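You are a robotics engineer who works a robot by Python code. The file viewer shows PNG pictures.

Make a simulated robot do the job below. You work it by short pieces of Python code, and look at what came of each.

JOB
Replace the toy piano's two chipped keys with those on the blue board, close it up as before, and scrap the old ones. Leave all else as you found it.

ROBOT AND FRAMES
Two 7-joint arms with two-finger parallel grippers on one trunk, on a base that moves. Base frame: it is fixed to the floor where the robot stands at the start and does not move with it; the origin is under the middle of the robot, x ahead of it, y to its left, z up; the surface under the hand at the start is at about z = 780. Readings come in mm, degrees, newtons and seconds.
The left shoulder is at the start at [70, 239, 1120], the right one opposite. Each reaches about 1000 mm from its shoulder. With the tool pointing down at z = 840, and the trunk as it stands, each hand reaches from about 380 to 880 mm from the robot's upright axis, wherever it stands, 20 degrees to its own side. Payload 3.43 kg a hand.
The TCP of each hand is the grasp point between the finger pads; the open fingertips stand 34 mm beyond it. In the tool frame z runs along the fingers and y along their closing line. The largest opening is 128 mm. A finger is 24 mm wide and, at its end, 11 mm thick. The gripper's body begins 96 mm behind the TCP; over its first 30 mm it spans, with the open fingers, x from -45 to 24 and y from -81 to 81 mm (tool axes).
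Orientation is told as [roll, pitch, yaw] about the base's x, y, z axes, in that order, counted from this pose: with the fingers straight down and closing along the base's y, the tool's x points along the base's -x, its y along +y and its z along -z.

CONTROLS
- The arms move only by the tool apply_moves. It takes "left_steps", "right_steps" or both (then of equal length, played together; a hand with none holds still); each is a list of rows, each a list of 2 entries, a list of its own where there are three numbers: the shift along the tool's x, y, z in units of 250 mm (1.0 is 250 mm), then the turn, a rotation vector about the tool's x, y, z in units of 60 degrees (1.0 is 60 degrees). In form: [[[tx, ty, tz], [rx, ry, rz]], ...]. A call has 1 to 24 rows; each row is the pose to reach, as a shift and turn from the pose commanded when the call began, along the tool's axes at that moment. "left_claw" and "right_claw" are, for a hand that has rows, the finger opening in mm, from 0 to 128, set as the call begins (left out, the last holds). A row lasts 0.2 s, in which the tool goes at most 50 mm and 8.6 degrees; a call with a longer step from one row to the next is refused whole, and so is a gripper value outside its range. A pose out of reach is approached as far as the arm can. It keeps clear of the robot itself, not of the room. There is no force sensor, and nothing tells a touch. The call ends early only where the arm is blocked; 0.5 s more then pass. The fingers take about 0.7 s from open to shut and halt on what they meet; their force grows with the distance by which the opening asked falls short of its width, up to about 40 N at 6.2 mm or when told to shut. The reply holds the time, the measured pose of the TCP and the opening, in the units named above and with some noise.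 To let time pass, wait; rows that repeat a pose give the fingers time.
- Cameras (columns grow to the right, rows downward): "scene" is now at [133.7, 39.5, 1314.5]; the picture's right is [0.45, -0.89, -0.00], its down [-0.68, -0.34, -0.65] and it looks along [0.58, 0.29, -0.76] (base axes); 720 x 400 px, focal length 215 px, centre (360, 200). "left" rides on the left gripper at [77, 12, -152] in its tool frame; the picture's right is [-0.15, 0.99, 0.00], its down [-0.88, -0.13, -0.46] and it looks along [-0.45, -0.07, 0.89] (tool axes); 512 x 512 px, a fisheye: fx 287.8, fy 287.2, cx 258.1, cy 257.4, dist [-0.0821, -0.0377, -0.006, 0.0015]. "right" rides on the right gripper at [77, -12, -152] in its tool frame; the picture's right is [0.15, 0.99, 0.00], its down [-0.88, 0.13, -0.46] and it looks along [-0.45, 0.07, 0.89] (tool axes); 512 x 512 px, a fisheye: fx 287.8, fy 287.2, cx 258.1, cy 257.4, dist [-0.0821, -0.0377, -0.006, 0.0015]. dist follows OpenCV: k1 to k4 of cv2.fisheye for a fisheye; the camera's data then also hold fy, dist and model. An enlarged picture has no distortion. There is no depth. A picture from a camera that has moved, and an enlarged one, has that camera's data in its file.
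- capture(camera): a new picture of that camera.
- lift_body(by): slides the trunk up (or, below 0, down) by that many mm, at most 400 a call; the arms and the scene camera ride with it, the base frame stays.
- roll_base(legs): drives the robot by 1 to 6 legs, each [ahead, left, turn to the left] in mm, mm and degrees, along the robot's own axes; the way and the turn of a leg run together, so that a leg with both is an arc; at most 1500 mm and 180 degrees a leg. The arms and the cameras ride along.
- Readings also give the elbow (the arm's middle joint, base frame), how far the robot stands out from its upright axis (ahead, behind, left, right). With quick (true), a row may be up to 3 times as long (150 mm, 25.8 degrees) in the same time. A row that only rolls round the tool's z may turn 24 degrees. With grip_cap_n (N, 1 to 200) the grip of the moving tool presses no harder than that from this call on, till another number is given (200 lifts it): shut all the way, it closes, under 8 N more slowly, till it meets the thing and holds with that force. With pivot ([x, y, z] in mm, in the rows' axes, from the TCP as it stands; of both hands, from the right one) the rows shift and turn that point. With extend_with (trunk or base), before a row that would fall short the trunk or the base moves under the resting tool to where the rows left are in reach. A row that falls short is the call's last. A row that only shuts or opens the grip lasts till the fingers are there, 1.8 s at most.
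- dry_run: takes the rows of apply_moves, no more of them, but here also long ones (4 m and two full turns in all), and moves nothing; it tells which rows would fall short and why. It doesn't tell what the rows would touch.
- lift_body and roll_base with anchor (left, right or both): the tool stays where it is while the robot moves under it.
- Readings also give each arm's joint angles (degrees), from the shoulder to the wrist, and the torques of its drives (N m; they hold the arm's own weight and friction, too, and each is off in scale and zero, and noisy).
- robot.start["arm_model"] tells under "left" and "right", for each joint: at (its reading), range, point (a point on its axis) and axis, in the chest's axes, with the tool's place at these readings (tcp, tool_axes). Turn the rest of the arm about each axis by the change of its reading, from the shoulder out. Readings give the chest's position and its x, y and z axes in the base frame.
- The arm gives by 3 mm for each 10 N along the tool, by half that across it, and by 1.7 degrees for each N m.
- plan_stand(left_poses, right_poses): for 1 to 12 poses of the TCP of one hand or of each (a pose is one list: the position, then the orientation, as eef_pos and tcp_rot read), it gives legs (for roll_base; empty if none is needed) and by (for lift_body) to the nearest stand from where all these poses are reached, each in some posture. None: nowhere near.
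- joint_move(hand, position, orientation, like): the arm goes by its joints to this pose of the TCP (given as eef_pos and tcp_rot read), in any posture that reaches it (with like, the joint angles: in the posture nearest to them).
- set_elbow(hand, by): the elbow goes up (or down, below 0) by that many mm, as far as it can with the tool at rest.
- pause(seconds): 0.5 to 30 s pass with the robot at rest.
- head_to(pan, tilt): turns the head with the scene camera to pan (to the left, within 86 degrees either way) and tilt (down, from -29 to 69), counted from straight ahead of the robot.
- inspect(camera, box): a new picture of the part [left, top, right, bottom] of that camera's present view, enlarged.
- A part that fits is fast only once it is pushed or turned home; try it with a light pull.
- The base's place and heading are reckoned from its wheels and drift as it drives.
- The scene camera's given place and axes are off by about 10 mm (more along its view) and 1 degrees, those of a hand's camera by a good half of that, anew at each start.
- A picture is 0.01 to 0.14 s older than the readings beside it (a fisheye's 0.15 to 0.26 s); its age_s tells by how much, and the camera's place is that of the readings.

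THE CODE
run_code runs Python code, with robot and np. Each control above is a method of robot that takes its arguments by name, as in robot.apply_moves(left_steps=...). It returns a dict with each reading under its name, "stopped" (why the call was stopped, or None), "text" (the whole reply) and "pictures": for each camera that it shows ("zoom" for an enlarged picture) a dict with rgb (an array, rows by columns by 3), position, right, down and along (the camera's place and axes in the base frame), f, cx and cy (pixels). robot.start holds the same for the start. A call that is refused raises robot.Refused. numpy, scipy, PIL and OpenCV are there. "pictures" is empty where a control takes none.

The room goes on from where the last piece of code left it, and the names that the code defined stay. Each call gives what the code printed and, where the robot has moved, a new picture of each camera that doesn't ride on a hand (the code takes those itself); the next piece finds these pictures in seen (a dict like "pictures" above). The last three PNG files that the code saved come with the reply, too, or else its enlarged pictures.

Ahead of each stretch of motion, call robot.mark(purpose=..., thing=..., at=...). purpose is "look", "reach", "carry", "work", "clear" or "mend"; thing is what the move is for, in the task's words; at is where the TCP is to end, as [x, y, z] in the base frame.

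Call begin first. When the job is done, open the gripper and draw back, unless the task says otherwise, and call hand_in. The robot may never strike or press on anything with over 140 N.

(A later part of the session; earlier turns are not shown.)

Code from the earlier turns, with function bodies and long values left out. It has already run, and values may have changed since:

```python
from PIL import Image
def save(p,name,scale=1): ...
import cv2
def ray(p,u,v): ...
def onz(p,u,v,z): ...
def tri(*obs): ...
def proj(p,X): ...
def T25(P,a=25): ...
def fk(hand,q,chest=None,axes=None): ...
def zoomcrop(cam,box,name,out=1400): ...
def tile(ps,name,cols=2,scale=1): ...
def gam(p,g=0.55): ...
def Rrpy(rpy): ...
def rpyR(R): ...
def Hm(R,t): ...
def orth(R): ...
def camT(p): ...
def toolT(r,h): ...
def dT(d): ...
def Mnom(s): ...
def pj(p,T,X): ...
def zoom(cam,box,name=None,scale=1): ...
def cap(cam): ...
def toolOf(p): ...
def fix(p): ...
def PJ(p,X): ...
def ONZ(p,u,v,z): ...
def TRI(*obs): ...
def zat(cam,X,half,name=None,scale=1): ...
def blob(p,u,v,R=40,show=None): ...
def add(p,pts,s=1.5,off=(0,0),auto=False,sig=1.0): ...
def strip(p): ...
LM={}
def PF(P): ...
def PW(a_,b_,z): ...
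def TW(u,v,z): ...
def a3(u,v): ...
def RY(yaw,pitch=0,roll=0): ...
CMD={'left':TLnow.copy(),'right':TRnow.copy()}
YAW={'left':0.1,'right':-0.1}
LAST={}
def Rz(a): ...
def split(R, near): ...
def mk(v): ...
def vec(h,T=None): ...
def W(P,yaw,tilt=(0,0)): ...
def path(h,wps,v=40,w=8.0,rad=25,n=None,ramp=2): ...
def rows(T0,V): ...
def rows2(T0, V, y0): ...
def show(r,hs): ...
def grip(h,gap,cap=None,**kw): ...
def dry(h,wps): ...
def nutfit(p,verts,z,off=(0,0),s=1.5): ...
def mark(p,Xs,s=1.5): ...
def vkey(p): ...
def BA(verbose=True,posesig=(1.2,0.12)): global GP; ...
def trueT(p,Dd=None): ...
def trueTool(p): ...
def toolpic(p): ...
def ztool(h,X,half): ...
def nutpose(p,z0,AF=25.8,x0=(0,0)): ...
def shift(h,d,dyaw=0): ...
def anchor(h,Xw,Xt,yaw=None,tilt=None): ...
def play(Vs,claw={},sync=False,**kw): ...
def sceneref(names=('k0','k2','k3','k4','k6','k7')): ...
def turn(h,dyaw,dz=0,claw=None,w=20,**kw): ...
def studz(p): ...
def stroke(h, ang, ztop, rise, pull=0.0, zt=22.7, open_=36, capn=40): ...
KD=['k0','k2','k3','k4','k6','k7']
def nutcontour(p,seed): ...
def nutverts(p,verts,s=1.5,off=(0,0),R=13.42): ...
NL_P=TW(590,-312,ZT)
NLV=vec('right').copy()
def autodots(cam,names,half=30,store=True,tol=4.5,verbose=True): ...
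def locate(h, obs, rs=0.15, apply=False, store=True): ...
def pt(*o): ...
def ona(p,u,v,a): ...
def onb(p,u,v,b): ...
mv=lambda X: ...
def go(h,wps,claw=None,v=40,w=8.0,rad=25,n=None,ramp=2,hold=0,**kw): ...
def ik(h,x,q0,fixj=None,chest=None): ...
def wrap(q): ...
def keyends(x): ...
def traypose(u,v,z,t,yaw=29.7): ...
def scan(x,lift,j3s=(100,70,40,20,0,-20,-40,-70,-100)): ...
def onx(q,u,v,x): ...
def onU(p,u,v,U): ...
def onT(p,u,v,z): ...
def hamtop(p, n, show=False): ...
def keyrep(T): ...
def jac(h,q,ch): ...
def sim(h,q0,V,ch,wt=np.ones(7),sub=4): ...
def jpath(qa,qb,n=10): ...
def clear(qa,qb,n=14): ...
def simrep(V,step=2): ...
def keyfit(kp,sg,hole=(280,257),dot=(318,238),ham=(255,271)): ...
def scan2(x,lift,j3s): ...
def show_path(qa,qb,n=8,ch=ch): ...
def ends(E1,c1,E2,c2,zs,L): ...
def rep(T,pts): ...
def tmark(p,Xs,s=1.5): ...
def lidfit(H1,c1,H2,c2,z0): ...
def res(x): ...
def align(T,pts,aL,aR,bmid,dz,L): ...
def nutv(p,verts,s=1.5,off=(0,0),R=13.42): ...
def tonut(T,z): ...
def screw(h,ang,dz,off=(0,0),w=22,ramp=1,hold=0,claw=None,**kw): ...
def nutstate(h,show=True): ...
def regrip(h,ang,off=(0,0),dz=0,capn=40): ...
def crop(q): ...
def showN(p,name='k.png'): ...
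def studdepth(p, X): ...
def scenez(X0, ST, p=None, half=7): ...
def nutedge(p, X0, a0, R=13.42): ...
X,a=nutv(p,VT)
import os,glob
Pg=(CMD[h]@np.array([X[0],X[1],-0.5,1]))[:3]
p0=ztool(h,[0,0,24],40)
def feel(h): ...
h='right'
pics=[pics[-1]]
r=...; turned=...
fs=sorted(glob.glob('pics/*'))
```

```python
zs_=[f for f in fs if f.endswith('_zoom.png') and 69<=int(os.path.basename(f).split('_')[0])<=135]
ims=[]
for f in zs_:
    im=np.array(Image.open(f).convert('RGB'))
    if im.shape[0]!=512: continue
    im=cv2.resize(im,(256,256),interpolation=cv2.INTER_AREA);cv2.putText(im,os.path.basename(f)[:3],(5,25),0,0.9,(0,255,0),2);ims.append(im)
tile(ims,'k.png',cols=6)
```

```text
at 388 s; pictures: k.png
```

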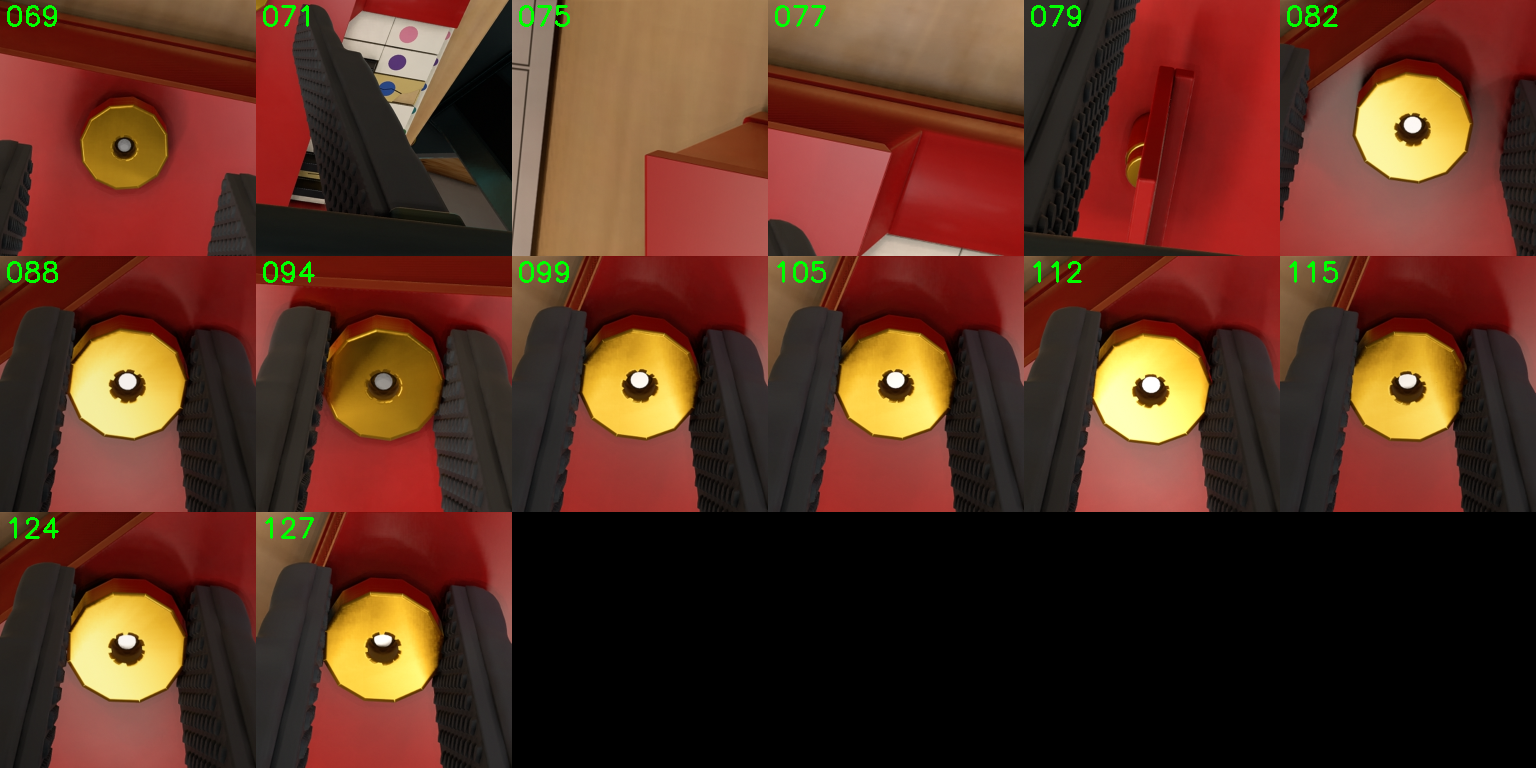

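```python
h='right'
r=play({h:np.array([vec(h)]*2)},{h:42},quiet=True)
pn=ztool(h,[0,0,24],43);o82=np.array(Image.open('pics/082_zoom.png').convert('RGB'));o88=np.array(Image.open('pics/088_zoom.png').convert('RGB'));o99=np.array(Image.open('pics/099_zoom.png').convert('RGB'))
def nutgeo(rgb):
    # centre of the nut's hole rim and of the stud's top, in pixels
    im=cv2.GaussianBlur(rgb.astype(np.float32),(0,0),0.7);c=im[186:336,186:336]
    w=((c[...,2]>0.75*c[...,0])&(c[...,2]>150)).astype(np.uint8);n,lab,st,ce=cv2.connectedComponentsWithStats(w);k=1+np.argmax(st[1:,4]);S=ce[k]
    d=((c[...,1]<130)|(lab==k)).astype(np.uint8);cs,_=cv2.findContours(d,cv2.RETR_EXTERNAL,cv2.CHAIN_APPROX_NONE);cn=max(cs,key=cv2.contourArea)
    hull=cv2.convexHull(cn);m=cv2.moments(hull);C=np.array([m['m10'],m['m01']])/m['m00']
    return (S-C).round(2),st[k,4],(C+186).round(1)
for im in (o82,o88,o99,pn['rgb']): print(nutgeo(im))
def crop(im): return cv2.resize(im[196:326,196:326],None,fx=4,fy=4,interpolation=cv2.INTER_CUBIC)
tile([crop(o82),crop(o88),crop(pn['rgb'])],'k.png',cols=3);tile([o82,pn],'k2.png')
print(r['right_joint torques'])
```

```text
(array([ 0.17, -8.96]), np.int32(897), array([264.7, 258.3]))
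(array([ 0.61, -9.42]), np.int32(902), array([254.2, 259.9]))
(array([ -0.59, -11.44]), np.int32(890), array([255.4, 259. ]))
(array([ 0.93, -8.7 ]), np.int32(888), array([243.3, 256.8]))
[28.07, -0.5, 10.61, -3.94, 0.09, -0.3, -0.4]
at 389 s; pictures: scene, k.png, k2.png
```

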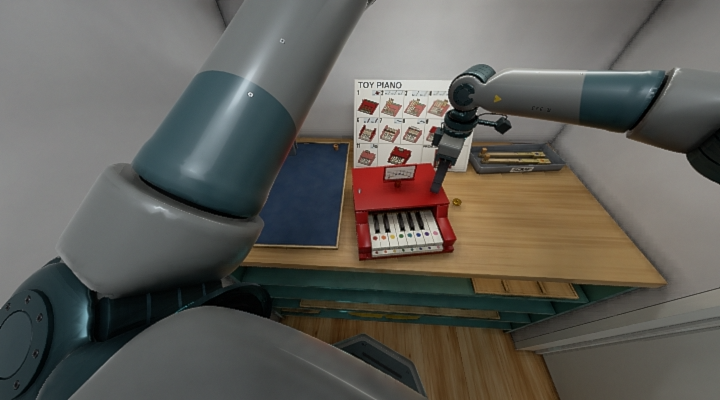

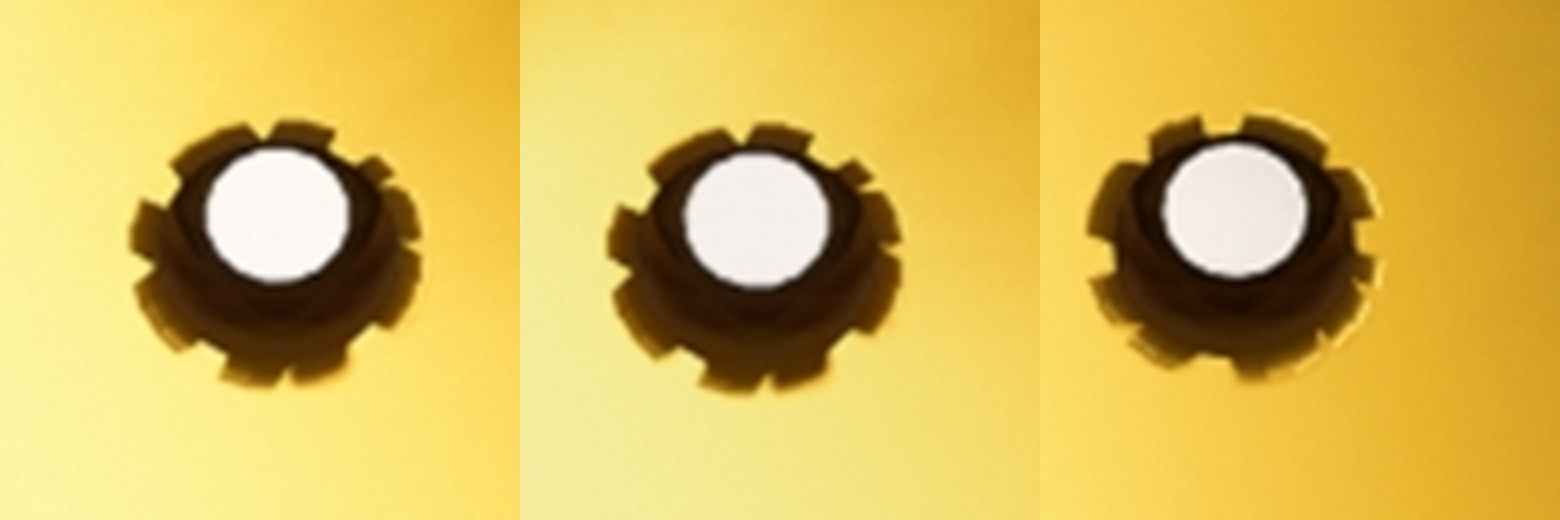

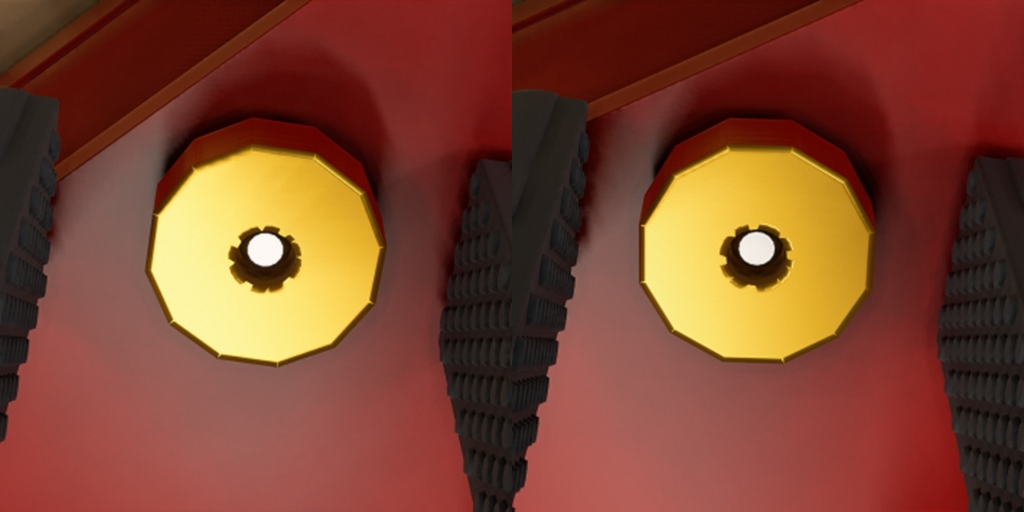

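```python
h='right'
robot.mark(purpose='clear',thing='right nut, tight; left elbow out of the way',at=[float(v) for v in PW(0,-112.3,945)])
r=robot.set_elbow(hand='left',by=70);LAST.update(r);print(r['left_joint angles'],T25(r['left_elbow']),r['chest position'])
robot.mark(purpose='reach',thing='left nut on the table',at=[float(v) for v in NLV[:3]])
x0=vec(h);print(x0)
wps=[W(x0[:3]+[0,0,26],-262),W([*NL_P[:2],935],-170),W([*NL_P[:2],850],-100)]
V=path(h,wps,v=30,w=14,rad=14,ramp=2);V=np.vstack([V,V[-1:],V[-1:]])
for x in V: print(PF(x[:3]).round(),x[3].round(),end='; ')
r=play({h:V},{},quick=True)
N3=ztool(h,[0,0,54],36);save(N3,'k.png',1.5)
```

```text
[133.4, 4.6, 141.3, 102.5, -142.4, -42.5, -118.6] [ 483.14   97.67 1405.6 ] [5.8, 0.8, 1130.3]
[ 614.05   43.35  914.27 -271.      0.      0.  ]
[  -1. -113.  925.] -267.0; [  -1. -119.  938.] -257.0; [  -0. -131.  939.] -244.0; [   0. -145.  938.] -231.0; [   1. -158.  938.] -218.0; [   1. -171.  937.] -205.0; [   2. -184.  936.] -192.0; [   2. -197.  935.] -179.0; [   3. -205.  928.] -165.0; [   3. -206.  914.] -152.0; [   3. -206.  898.] -139.0; [   3. -206.  882.] -126.0; [   3. -206.  866.] -113.0; [   3. -206.  855.] -104.0; [   3. -206.  850.] -100.0; [   3. -206.  850.] -100.0; [   3. -206.  850.] -100.0; right rows 17 err [ 2.02  1.92  0.    0.3  -0.15 -0.28]
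right pos [668.6 -31.5 850. ] PF [   5.55 -205.69] yaw -99.7 tilt [-0.15 -0.28] gap 42.4 
   j [90.3, 15.3, -97.0, 80.4, -89.1, 83.1, -15.2] elb [490.9, -321.1, 1130.0] 
   tq [29.49, -1.32, 10.93, -2.42, 0.11, -0.3, -0.45]
t 394.2 chest [5.7, 0.6, 1130.3] stopped None
at 394 s; pictures: scene, k.png
```

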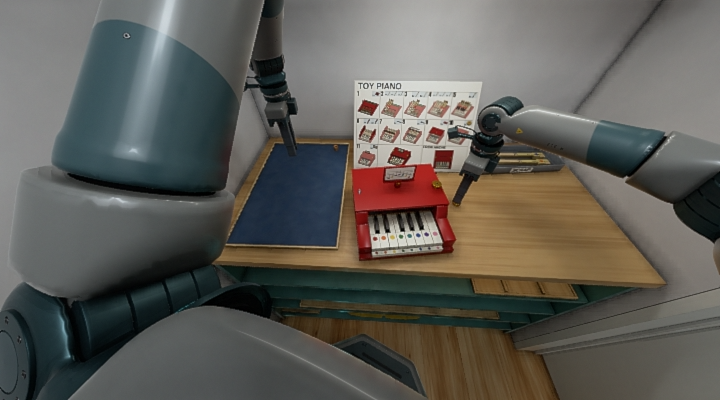

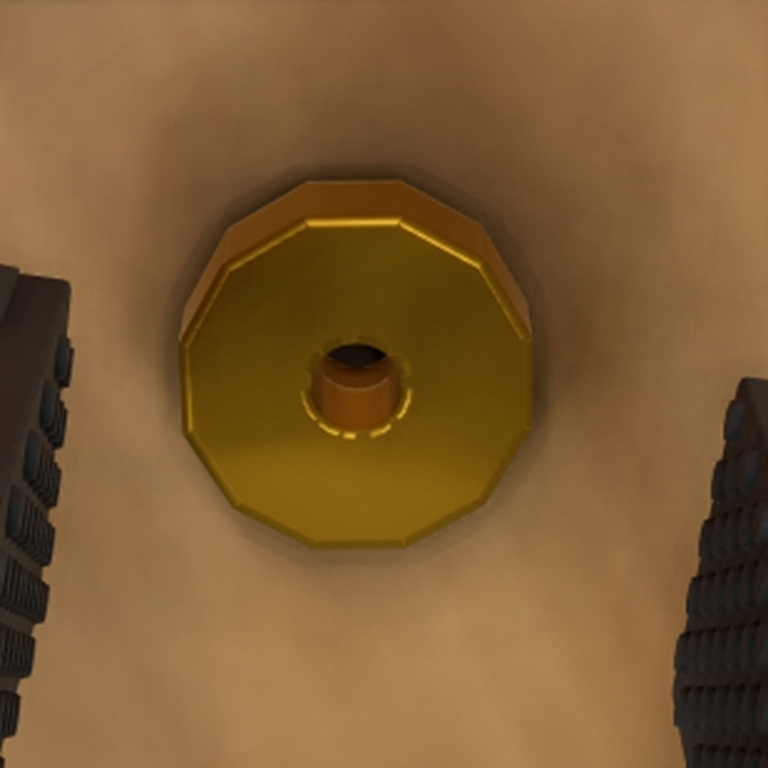

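```python
import inspect as _ins
verts=[(306,218),(402,218),(485,264),(531,340),(532,430),(485,505),(407,548),(313,548),(233,507),(184,433),(179,346),(225,267)]
X,a=nutv(N3,verts)
print(X,a)
print(CMD['right'],YAW)
```

```text
[-0.73 -1.86 56.32] -9.195845933802834
[[  0.17   0.98   0.   666.58]
 [  0.98  -0.17   0.   -33.42]
 [  0.     0.    -1.   850.  ]
 [  0.     0.     0.     1.  ]] {'left': np.float64(-57.91718957351692), 'right': np.float64(-100.0)}
at 394 s; pictures: none, as the robot has not moved
```

```python
h='right'
p=cap(h);Image.fromarray(p['rgb']).save('a.png')
Image.fromarray(N3['rgb']).save('b.png')
Pg=(CMD[h]@np.array([X[0],X[1],X[2]-0.3-23.0,1]))[:3];print(Pg,NL_P)
print(LAST['right_joint angles'],LAST['right_eef_pos'])
```

```text
[664.62 -33.82 816.98] [666.58 -33.42 782.5 ]
[90.3, 15.3, -97.0, 80.4, -89.1, 83.1, -15.2] [668.6, -31.5, 850.0]
at 394 s; pictures: a.png, b.png
```

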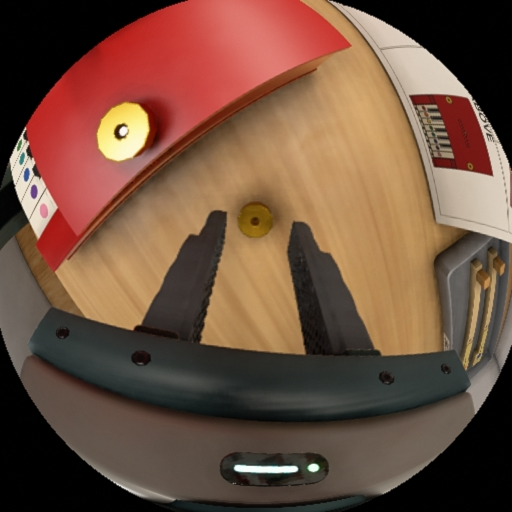

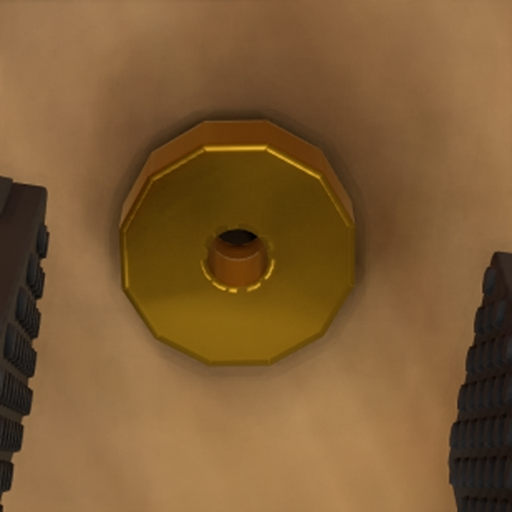

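```python
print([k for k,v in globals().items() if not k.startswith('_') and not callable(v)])
for k in ['NR_P','NL_P','NT','ST','N1','N2']:
    if k in globals() and not k in('N1','N2'): print(k,globals()[k])
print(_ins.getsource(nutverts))
ob=autodots(h,KD,half=22,tol=10,verbose=False);print(len(ob))
```

```text
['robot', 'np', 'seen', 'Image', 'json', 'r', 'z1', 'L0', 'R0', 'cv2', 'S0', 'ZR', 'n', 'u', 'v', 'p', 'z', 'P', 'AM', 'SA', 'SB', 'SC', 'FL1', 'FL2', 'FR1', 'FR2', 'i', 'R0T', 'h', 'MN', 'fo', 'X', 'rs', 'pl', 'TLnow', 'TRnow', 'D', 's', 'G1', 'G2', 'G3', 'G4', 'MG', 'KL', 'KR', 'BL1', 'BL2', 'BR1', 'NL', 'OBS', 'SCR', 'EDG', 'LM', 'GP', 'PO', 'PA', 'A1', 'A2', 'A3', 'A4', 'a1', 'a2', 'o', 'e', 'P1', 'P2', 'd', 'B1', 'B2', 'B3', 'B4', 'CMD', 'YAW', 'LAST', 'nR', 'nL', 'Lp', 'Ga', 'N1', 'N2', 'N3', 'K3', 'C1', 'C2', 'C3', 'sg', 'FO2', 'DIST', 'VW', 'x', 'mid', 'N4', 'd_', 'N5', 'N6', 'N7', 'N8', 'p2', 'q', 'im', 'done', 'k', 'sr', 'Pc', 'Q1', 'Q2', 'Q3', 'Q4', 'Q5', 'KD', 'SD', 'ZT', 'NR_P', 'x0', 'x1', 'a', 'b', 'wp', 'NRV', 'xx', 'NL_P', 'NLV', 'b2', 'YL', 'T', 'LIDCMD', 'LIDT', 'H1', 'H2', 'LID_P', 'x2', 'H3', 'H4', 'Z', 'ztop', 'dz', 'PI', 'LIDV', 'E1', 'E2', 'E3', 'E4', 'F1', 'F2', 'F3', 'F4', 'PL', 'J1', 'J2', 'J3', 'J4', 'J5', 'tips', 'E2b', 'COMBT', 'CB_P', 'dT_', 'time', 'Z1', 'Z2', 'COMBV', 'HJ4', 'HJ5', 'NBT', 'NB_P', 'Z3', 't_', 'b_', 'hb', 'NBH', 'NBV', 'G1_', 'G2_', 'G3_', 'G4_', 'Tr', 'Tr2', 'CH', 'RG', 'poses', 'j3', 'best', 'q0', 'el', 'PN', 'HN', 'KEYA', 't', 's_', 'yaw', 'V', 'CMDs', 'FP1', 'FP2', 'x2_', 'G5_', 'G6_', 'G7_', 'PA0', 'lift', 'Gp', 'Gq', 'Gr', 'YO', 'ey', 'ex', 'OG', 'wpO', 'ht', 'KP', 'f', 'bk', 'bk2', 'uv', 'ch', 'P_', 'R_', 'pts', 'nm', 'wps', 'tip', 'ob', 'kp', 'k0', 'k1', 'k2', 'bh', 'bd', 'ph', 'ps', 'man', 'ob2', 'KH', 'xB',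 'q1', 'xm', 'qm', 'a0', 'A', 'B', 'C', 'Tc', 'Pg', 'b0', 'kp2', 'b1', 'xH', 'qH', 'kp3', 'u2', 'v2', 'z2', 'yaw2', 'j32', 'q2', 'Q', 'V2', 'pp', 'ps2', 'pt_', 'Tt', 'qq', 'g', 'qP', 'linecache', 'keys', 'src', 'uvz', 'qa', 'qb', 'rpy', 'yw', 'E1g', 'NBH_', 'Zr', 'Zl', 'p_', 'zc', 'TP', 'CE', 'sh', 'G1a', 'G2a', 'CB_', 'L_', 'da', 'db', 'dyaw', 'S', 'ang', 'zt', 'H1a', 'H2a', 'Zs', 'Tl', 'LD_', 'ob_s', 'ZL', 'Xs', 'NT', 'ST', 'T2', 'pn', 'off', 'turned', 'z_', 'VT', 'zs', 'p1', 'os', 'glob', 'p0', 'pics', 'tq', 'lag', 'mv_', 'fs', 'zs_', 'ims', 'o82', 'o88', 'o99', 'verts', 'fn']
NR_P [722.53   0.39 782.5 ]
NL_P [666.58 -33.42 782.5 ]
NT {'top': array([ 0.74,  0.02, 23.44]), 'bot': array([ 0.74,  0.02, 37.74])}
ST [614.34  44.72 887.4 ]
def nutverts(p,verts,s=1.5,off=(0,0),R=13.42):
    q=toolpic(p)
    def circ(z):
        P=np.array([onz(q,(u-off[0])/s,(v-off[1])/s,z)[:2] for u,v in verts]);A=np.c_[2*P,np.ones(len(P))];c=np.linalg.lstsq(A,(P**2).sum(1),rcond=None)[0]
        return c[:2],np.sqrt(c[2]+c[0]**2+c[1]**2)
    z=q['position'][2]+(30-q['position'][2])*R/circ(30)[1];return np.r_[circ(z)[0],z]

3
at 394 s; pictures: 2194_zoom.png, 2196_zoom.png, 2198_zoom.png
```

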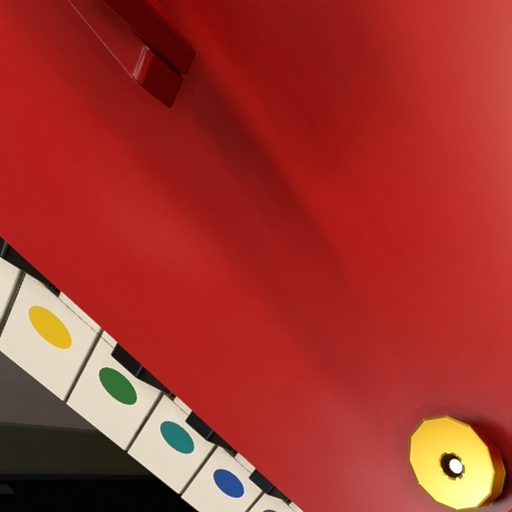

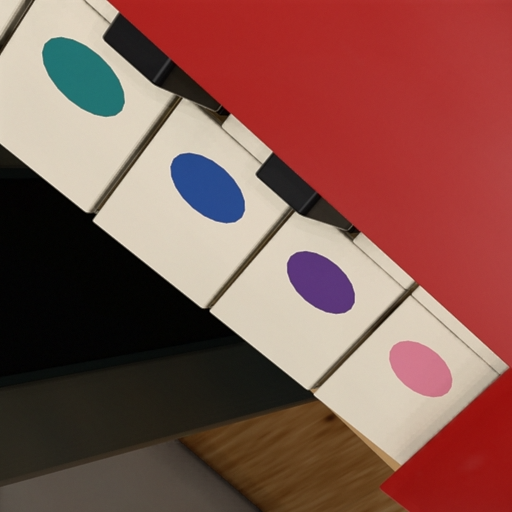

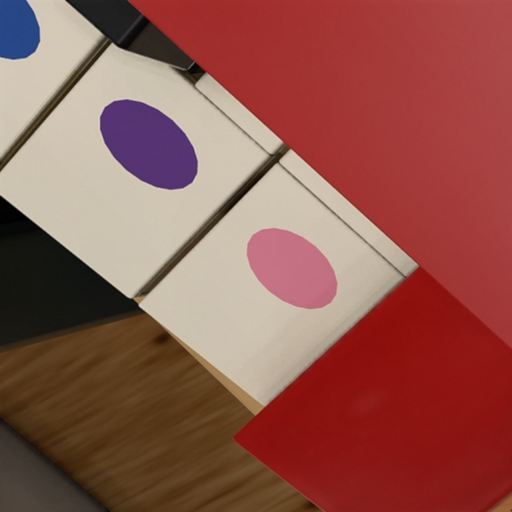

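```python
x=vec(h);x[:3]=[Pg[0],Pg[1],818.0];x[3]=-100-a
mark('reach','left nut on the table',x[:3])
r=go(h,[x],v=22,w=6,hold=2,quiet=True)
print(r['stopped'],r['right_eef_pos'],r['right_tcp_rot'],r['right_joint angles'])
p=ztool(h,[0,0,24],40);showN(p)
```

```text
Traceback (most recent call last):
  File "code187", line 3, in <module>
    mark('reach','left nut on the table',x[:3])
    ~~~~^^^^^^^^^^^^^^^^^^^^^^^^^^^^^^^^^^^^^^^
  File "code18", line 6, in mark
    im=cv2.resize(p['rgb'],None,fx=s,fy=s,interpolation=cv2.INTER_CUBIC)
                  ~^^^^^^^
TypeError: string indices must be integers, not 'str'
at 394 s; pictures: none, as the robot has not moved
```

```python
x=vec(h);x[:3]=[Pg[0],Pg[1],818.0];x[3]=-100-a
robot.mark(purpose='reach',thing='left nut on the table',at=[float(t) for t in x[:3]])
r=go(h,[x],v=22,w=6,hold=2,quiet=True)
print(r['stopped'],r['right_eef_pos'],r['right_tcp_rot'],r['right_joint angles'])
p=ztool(h,[0,0,24],40);showN(p)
```

```text
None [666.1, -31.5, 817.6] [-0.1, -0.4, -90.5] [87.8, 15.0, -98.2, 79.9, -91.0, 81.1, -24.4]
at 395 s; pictures: scene, k.png
```

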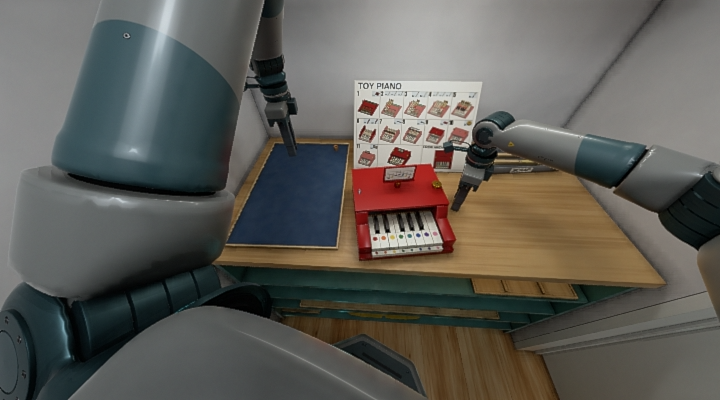

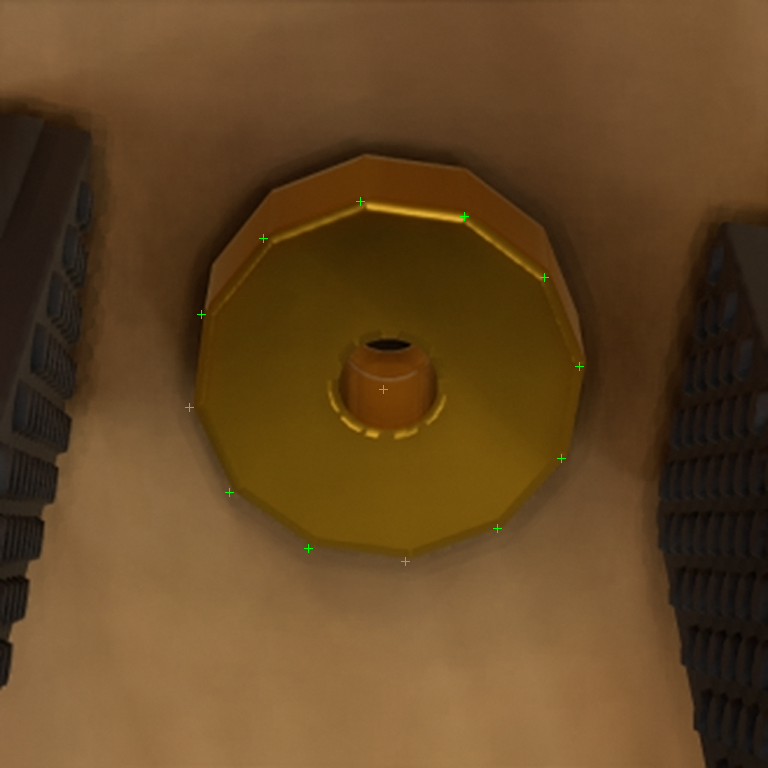

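```python
print(nutv(p,[(366,203),(466,215),(545,278),(582,366),(563,458),(499,526),(407,554),(311,541),(235,487),(195,403),(207,314),(269,240)]))
r=grip(h,0,40,quiet=True);print(r['right_finger_gap'],r['stopped'])
p=ztool(h,[0,0,24],40);showN(p);N4=p
# plan the carry
ST=LM['stL'].copy();print(ST,PF(ST))
x0=vec(h)
def V6(P,yaw): return np.r_[P,yaw,0,0]
wps=[V6([x0[0],x0[1],900],x0[3]+10),V6(PW(-40,-120,955),x0[3]+45),V6(PW(-45,60,958),45),V6(np.r_[ST[:2],940],70),V6(np.r_[ST[:2],932],70)]
print(PF(x0[:3]))
V=path(h,wps,v=45,w=12,rad=35)
for v in V: print(PF(v[:3]).round(0),round(v[3]))
ch=LAST.get('chest') if 'chest' in LAST else None
print([k for k in LAST.keys()])
```

```text
(array([-0.96,  0.44, 27.15]), np.float64(0.27359255643543623))
24.9 None
[495.09 234.89 887.43] [  0.03 112.18 887.43]
[   0.94 -205.54  818.  ]
[   1. -206.  835.] -89
[   1. -205.  869.] -85
[  -6. -191.  906.] -75
[ -19. -165.  926.] -64
[ -31. -137.  943.] -53
[ -38. -112.  952.] -41
[-41. -89. 955.] -30
[-41. -67. 956.] -19
[-42. -44. 956.] -8
[-43. -22. 957.] 4
[-43.   0. 957.] 15
[-44.  23. 957.] 26
[-43.  45. 957.] 37
[-35.  68. 954.] 49
[-18.  91. 947.] 60
[ -4. 107. 941.] 68
[  0. 112. 932.] 70
['stopped', 'text', 't', 'left_eef_pos', 'left_tcp_rot', 'left_finger_gap', 'left_joint angles', 'left_joint torques', 'left_elbow', 'right_eef_pos', 'right_tcp_rot', 'right_finger_gap', 'right_joint angles', 'right_joint torques', 'right_elbow', "right joints allow a turn about the tool's z of", 'trunk travel left (down, up)', 'robot x, y, heading', 'stands out', 'chest position', 'chest axes', 'head pan, tilt', 'pictures', "left joints allow a turn about the tool's z of", 'stopped in row 1 (left hand)']
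at 396 s; pictures: scene, k.png
```

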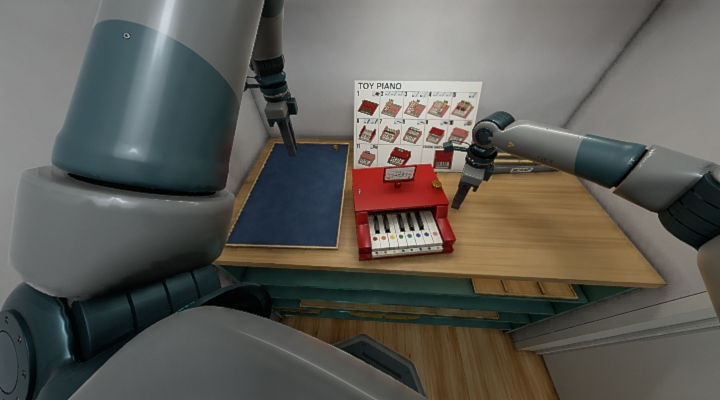

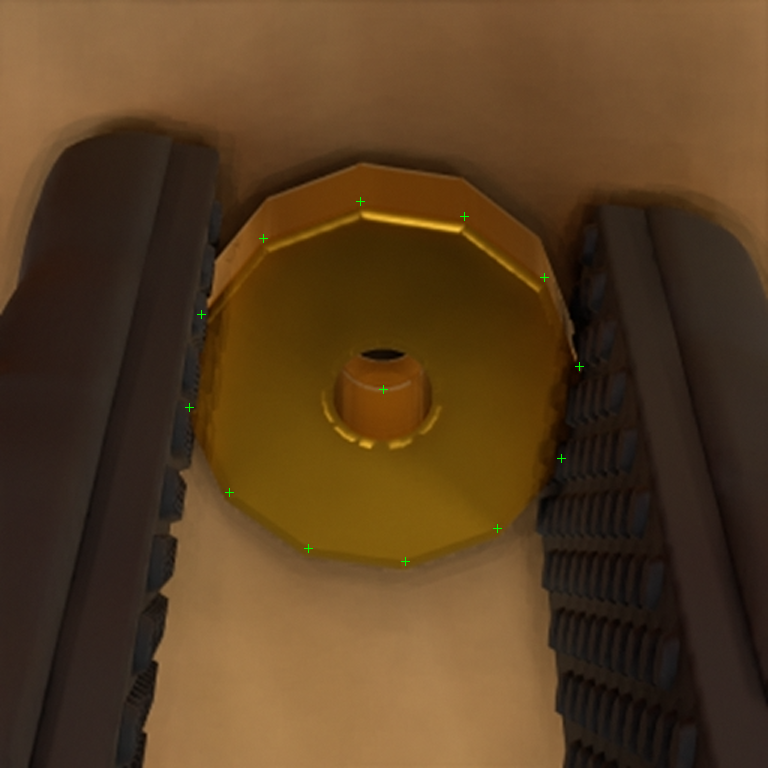

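```python
try:
    Q=sim(h,LAST['right_joint angles'],np.vstack([vec(h),V]),np.array(LAST['chest position']));print(Q[[0,5,10,-1]].round(0))
except Exception as e: print('sim',e)
print([ (j['range']) for j in robot.start['arm_model']['right']['joints']] if 'joints' in robot.start['arm_model']['right'] else robot.start['arm_model']['right'].keys())
```

```text
[[  89.   15.  -97.   80.  -90.   82.  -26.]
 [  97.   13.  -91.   93.  -83.   90.  -58.]
 [  97.    2.  -88.   94.  -83.   92. -103.]
 [  94.  -14.  -88.   78.  -87.   91. -157.]]
dict_keys(['at', 'range', 'point', 'axis', 'slides', 'tcp', 'tool_axes'])
at 396 s; pictures: none, as the robot has not moved
```

```python
robot.mark(purpose='carry',thing='left nut to its stud',at=[float(ST[0]),float(ST[1]),920.0])
r=go(h,wps,v=45,w=12,rad=35,hold=2,quick=True,quiet=True)
print(r['stopped'],r['right_eef_pos'],r['right_tcp_rot'],r['right_joint angles'],r['right_finger_gap'],r["right joints allow a turn about the tool's z of"],r['right_elbow'],r['left_elbow'])
p=cap(h);Image.fromarray(p['rgb']).save('a.png')
N5=ztool(h,[0,0,24],40);showN(N5)
```

```text
None [495.9, 234.9, 932.0] [-0.1, -0.3, 70.1] [94.7, -13.9, -88.3, 79.3, -86.1, 91.0, -156.7] 24.9 [330.0, -10.0] [477.1, -105.6, 1161.4] [394.0, 294.7, 1405.3]
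at 400 s; pictures: scene, a.png, k.png
```

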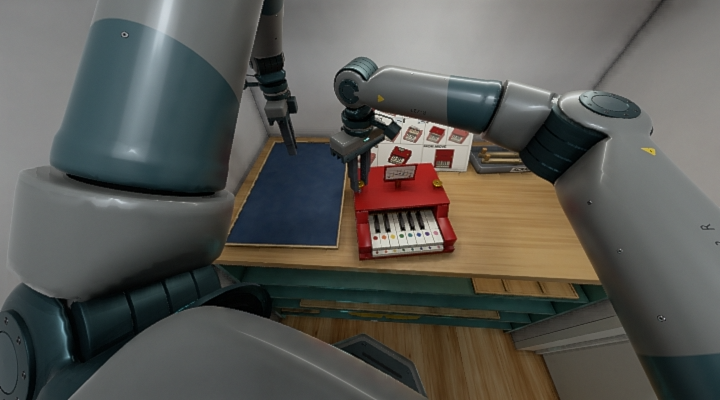

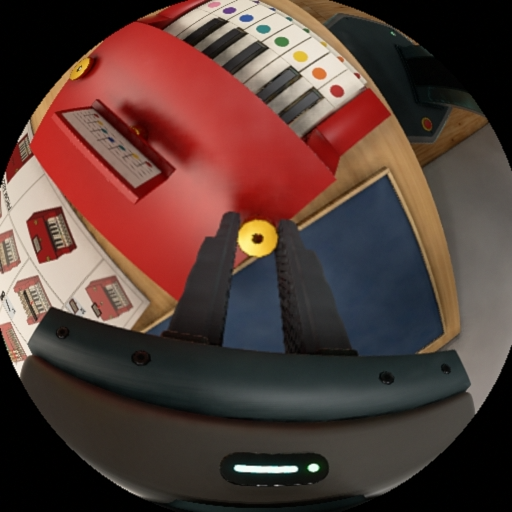

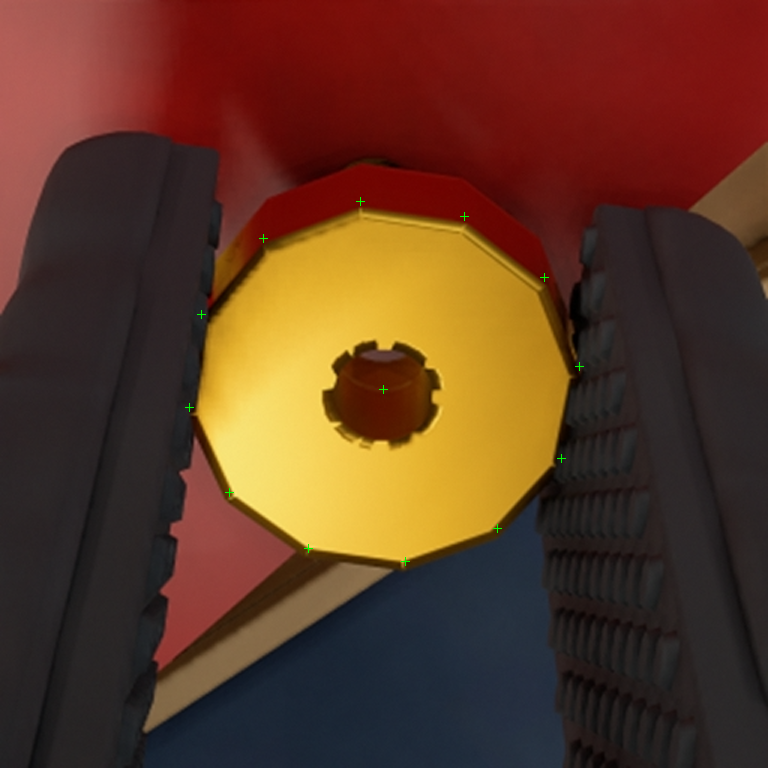

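```python
X,a=nutv(N5,[(360,209),(465,224),(545,286),(578,378),(558,470),(496,537),(403,569),(306,555),(229,500),(191,410),(203,320),(263,246)]);print(X,a)
ob=autodots(h,KD,half=22,tol=10)
T=locate(h,ob);print(T.round(3));print(CMD[h].round(3))
z=zoom('scene',[340,160,385,205]);Image.fromarray(z['rgb']).save('b.png')
```

```text
[-0.56  0.07 24.35] 0.5904458915391286
k0 1.06; k2 1.05; k3 1.05; k4 1.05; k6 1.04; 
located [ -0.36 113.39 933.22] [69.84  0.24 -0.12] minus cmd (piano axes) [-0.39  1.22  1.22] [-0.16  0.24 -0.12] res 0.06
[[ -0.34  -0.94   0.   494.11]
 [ -0.94   0.34   0.   235.71]
 [ -0.01  -0.    -1.   933.22]
 [  0.     0.     0.     1.  ]]
[[ -0.34  -0.94   0.   495.09]
 [ -0.94   0.34   0.   234.89]
 [  0.     0.    -1.   932.  ]
 [  0.     0.     0.     1.  ]]
at 400 s; pictures: b.png
```

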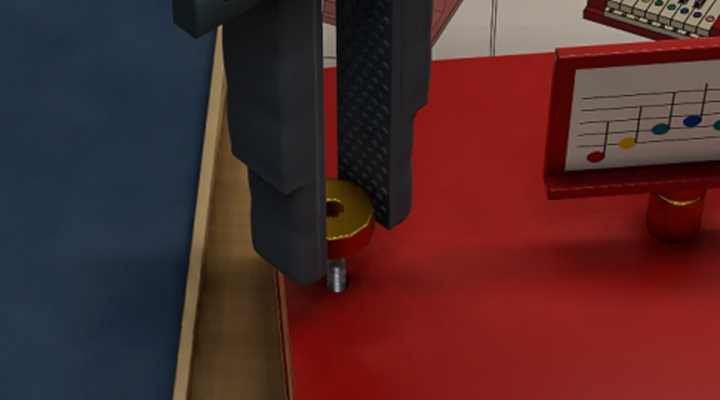

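```python
NT={'top':np.array([X[0],X[1],X[2]]),'bot':np.array([X[0],X[1],X[2]+14.3])}
B=(T@np.r_[NT['bot'],1])[:3];print('bottom',PF(B))
x=tonut(T,889.0);x[:2]=vec(h)[:2]+0.8*(x[:2]-vec(h)[:2]);print(x-vec(h))
r=go(h,[x],v=4,hold=2,quiet=True)
ob=autodots(h,KD,half=22,tol=10);T=locate(h,ob)
B=(T@np.r_[NT['bot'],1])[:3];print('bottom',PF(B),r['right_eef_pos'])
p=ztool(h,[0,0,24],40);showN(p)
z=zat('scene',ST,9);Image.fromarray(z['rgb']).save('b.png')
```

```text
bottom [  0.19 113.89 894.57]
[ 0.62 -1.23 -5.57  0.    0.    0.  ]
k0 1.08; k2 1.07; k3 1.07; k4 1.07; 
located [  0.48 111.81 926.09] [70.06  0.27 -0.05] minus cmd (piano axes) [ 0.58  1.01 -0.34] [ 0.06  0.27 -0.05] res 0.08
bottom [  1.   112.35 887.44] [495.8, 234.7, 926.4]
at 402 s; pictures: scene, k.png, b.png
```

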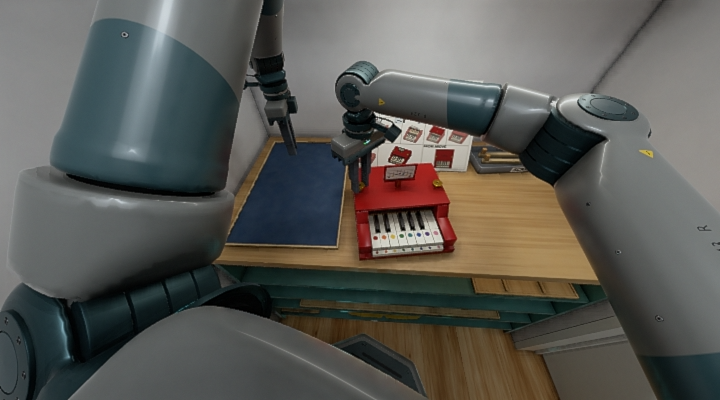

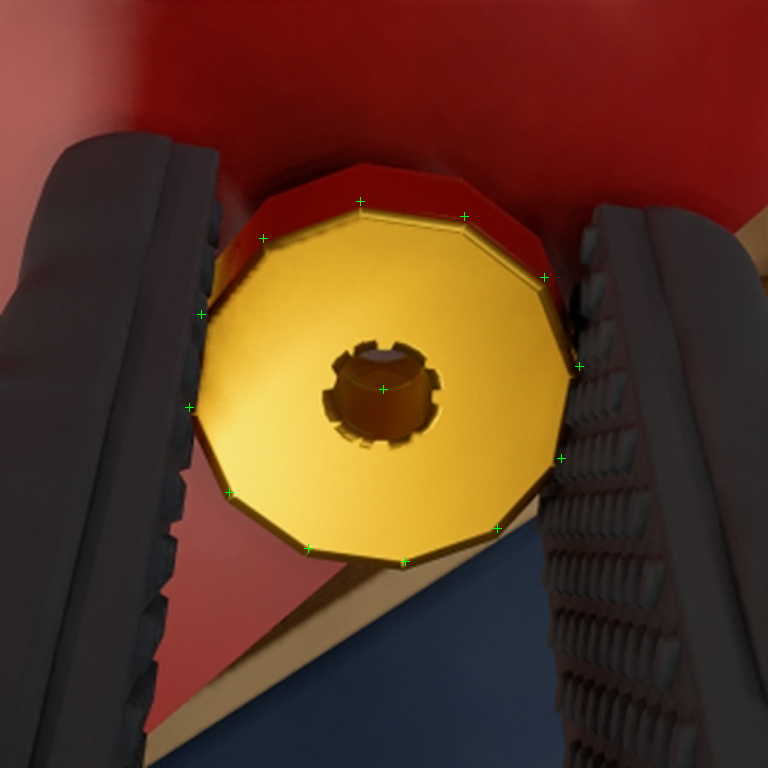

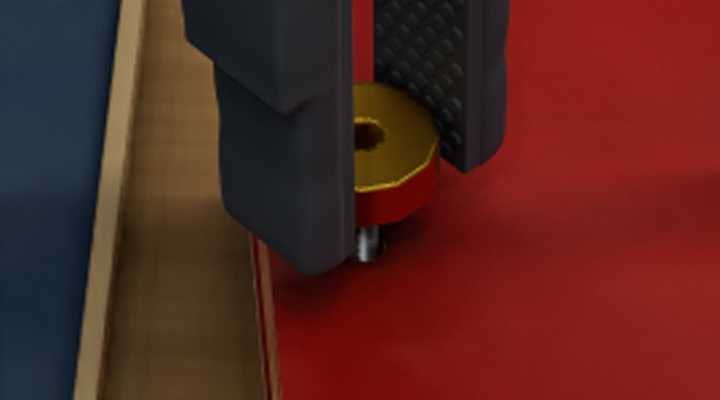

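```python
Bs=[]
for i in range(3):
    ob=autodots(h,KD,half=22,tol=10,verbose=False);T=locate(h,ob);Bs.append((T@np.r_[NT['bot'],1])[:3])
print([PF(b).round(2) for b in Bs]);print(PF(ST));print(KD);print(sceneref())
```

```text
located [  0.47 111.83 926.01] [70.05  0.25 -0.06] minus cmd (piano axes) [ 0.57  1.03 -0.42] [ 0.05  0.25 -0.06] res 0.04
located [  0.47 111.8  926.02] [70.05  0.26 -0.05] minus cmd (piano axes) [ 0.57  0.99 -0.41] [ 0.05  0.26 -0.05] res 0.04
located [  0.47 111.77 926.  ] [70.05  0.26 -0.05] minus cmd (piano axes) [ 0.56  0.97 -0.43] [ 0.05  0.26 -0.05] res 0.04
[array([  0.99, 112.35, 887.36]), array([  0.99, 112.33, 887.37]), array([  0.99, 112.31, 887.35])]
[  0.03 112.18 887.43]
['k0', 'k2', 'k3', 'k4', 'k6', 'k7']
[[ 0.01  0.09]
 [-0.04  0.05]
 [-0.09  0.04]
 [-0.14  0.02]
 [-0.2   0.08]
 [-0.26  0.09]]
at 402 s; pictures: 2269_zoom.png, 2271_zoom.png, 2272_zoom.png
```

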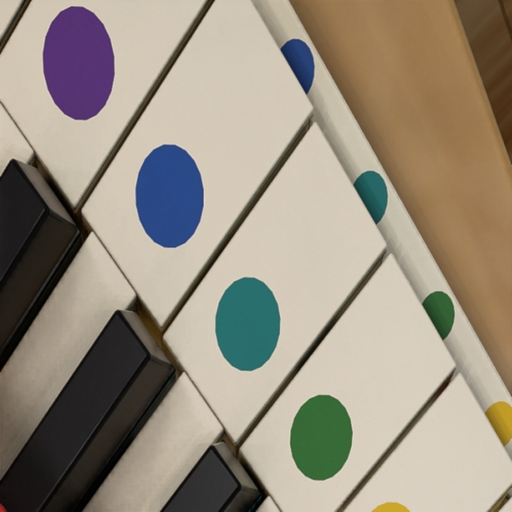

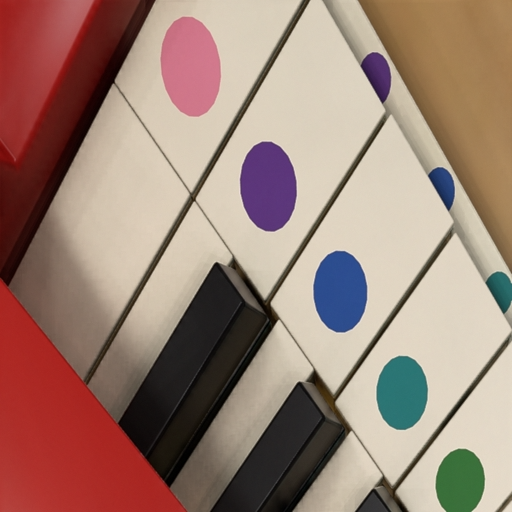

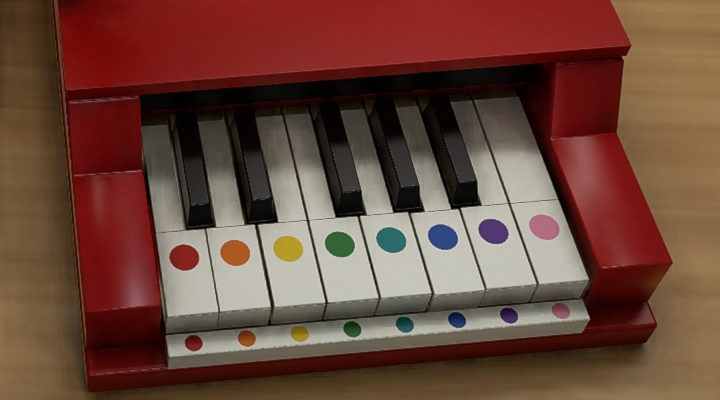

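```python
x0=vec(h);d=PW(-0.55,0,0)-PW(0,0,0)
x1=x0.copy();x1[:2]+=d[:2];x2=x1.copy();x2[2]-=4
r=play({h:np.array([x1,x1,(x1+x2)/2,x2,x2,x2])},quiet=True)
ob=autodots(h,KD,half=22,tol=10);T=locate(h,ob)
B=(T@np.r_[NT['bot'],1])[:3];print('bottom',PF(B),r['right_eef_pos'],r['right_joint torques'],r['right_finger_gap'])
p=ztool(h,[0,0,24],40);showN(p)
z=zat('scene',ST,9);Image.fromarray(z['rgb']).save('b.png')
```

```text
k0 1.07; k2 1.07; k3 1.07; k4 1.07; 
located [ -0.44 111.79 922.04] [70.04  0.31 -0.06] minus cmd (piano axes) [ 0.2   0.99 -0.38] [ 0.04  0.31 -0.06] res 0.03
bottom [  0.1  112.35 883.4 ] [496.3, 234.2, 921.4] [24.71, 0.69, 11.01, -2.2, 0.02, -0.26, -0.37] 24.9
at 403 s; pictures: scene, k.png, b.png
```

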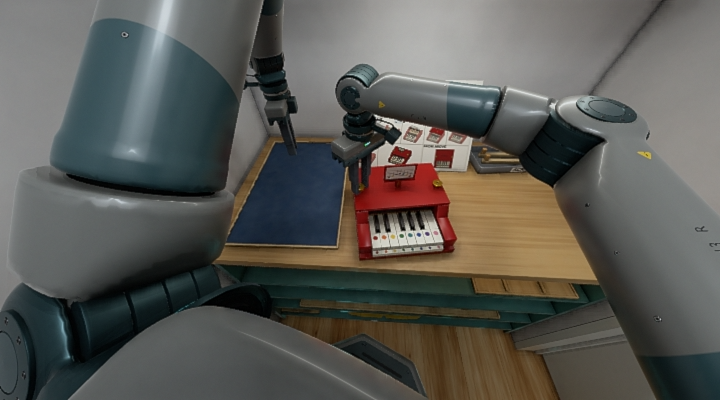

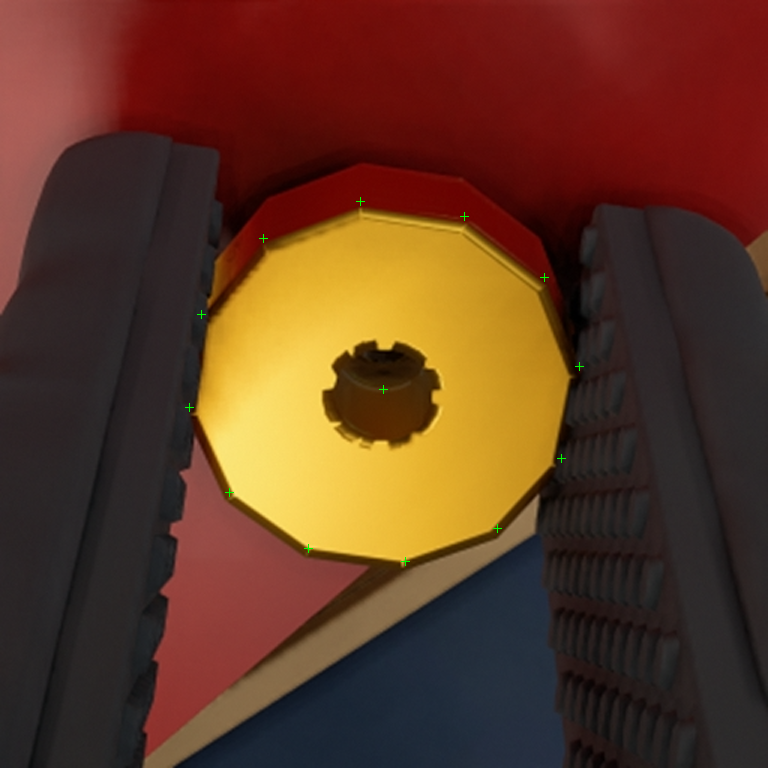

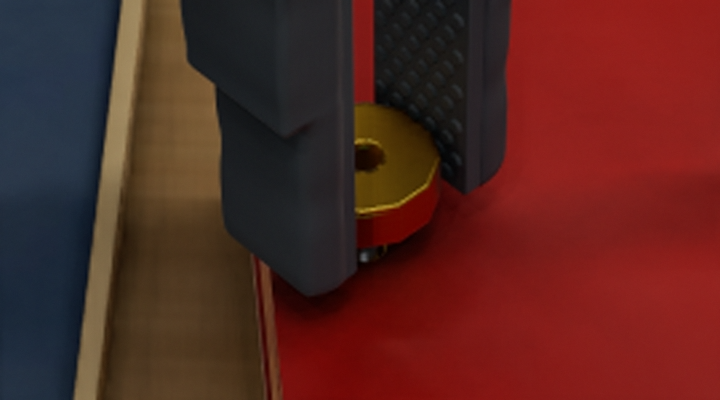

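```python
x=vec(h);x[2]-=4.0
r=go(h,[x],v=3,hold=2,quiet=True)
ob=autodots(h,KD,half=22,tol=10);T=locate(h,ob)
B=(T@np.r_[NT['bot'],1])[:3];print('bottom',PF(B),r['right_eef_pos'],vec(h),r['right_joint torques'],r['right_finger_gap'])
p=ztool(h,[0,0,24],40);showN(p)
z=zat('scene',ST,9);Image.fromarray(z['rgb']).save('b.png')
```

```text
k0 1.08; k2 1.07; k3 1.07; k4 1.07; 
located [ -0.47 112.28 917.71] [70.01  0.28 -0.04] minus cmd (piano axes) [ 0.18  1.48 -0.72] [ 0.01  0.28 -0.04] res 0.05
bottom [  0.05 112.84 879.06] [494.4, 234.1, 918.1] [495.25 233.36 918.43  70.     0.     0.  ] [25.31, -0.67, 11.09, -2.22, 0.19, -0.21, -0.34] 24.2
at 404 s; pictures: scene, k.png, b.png
```

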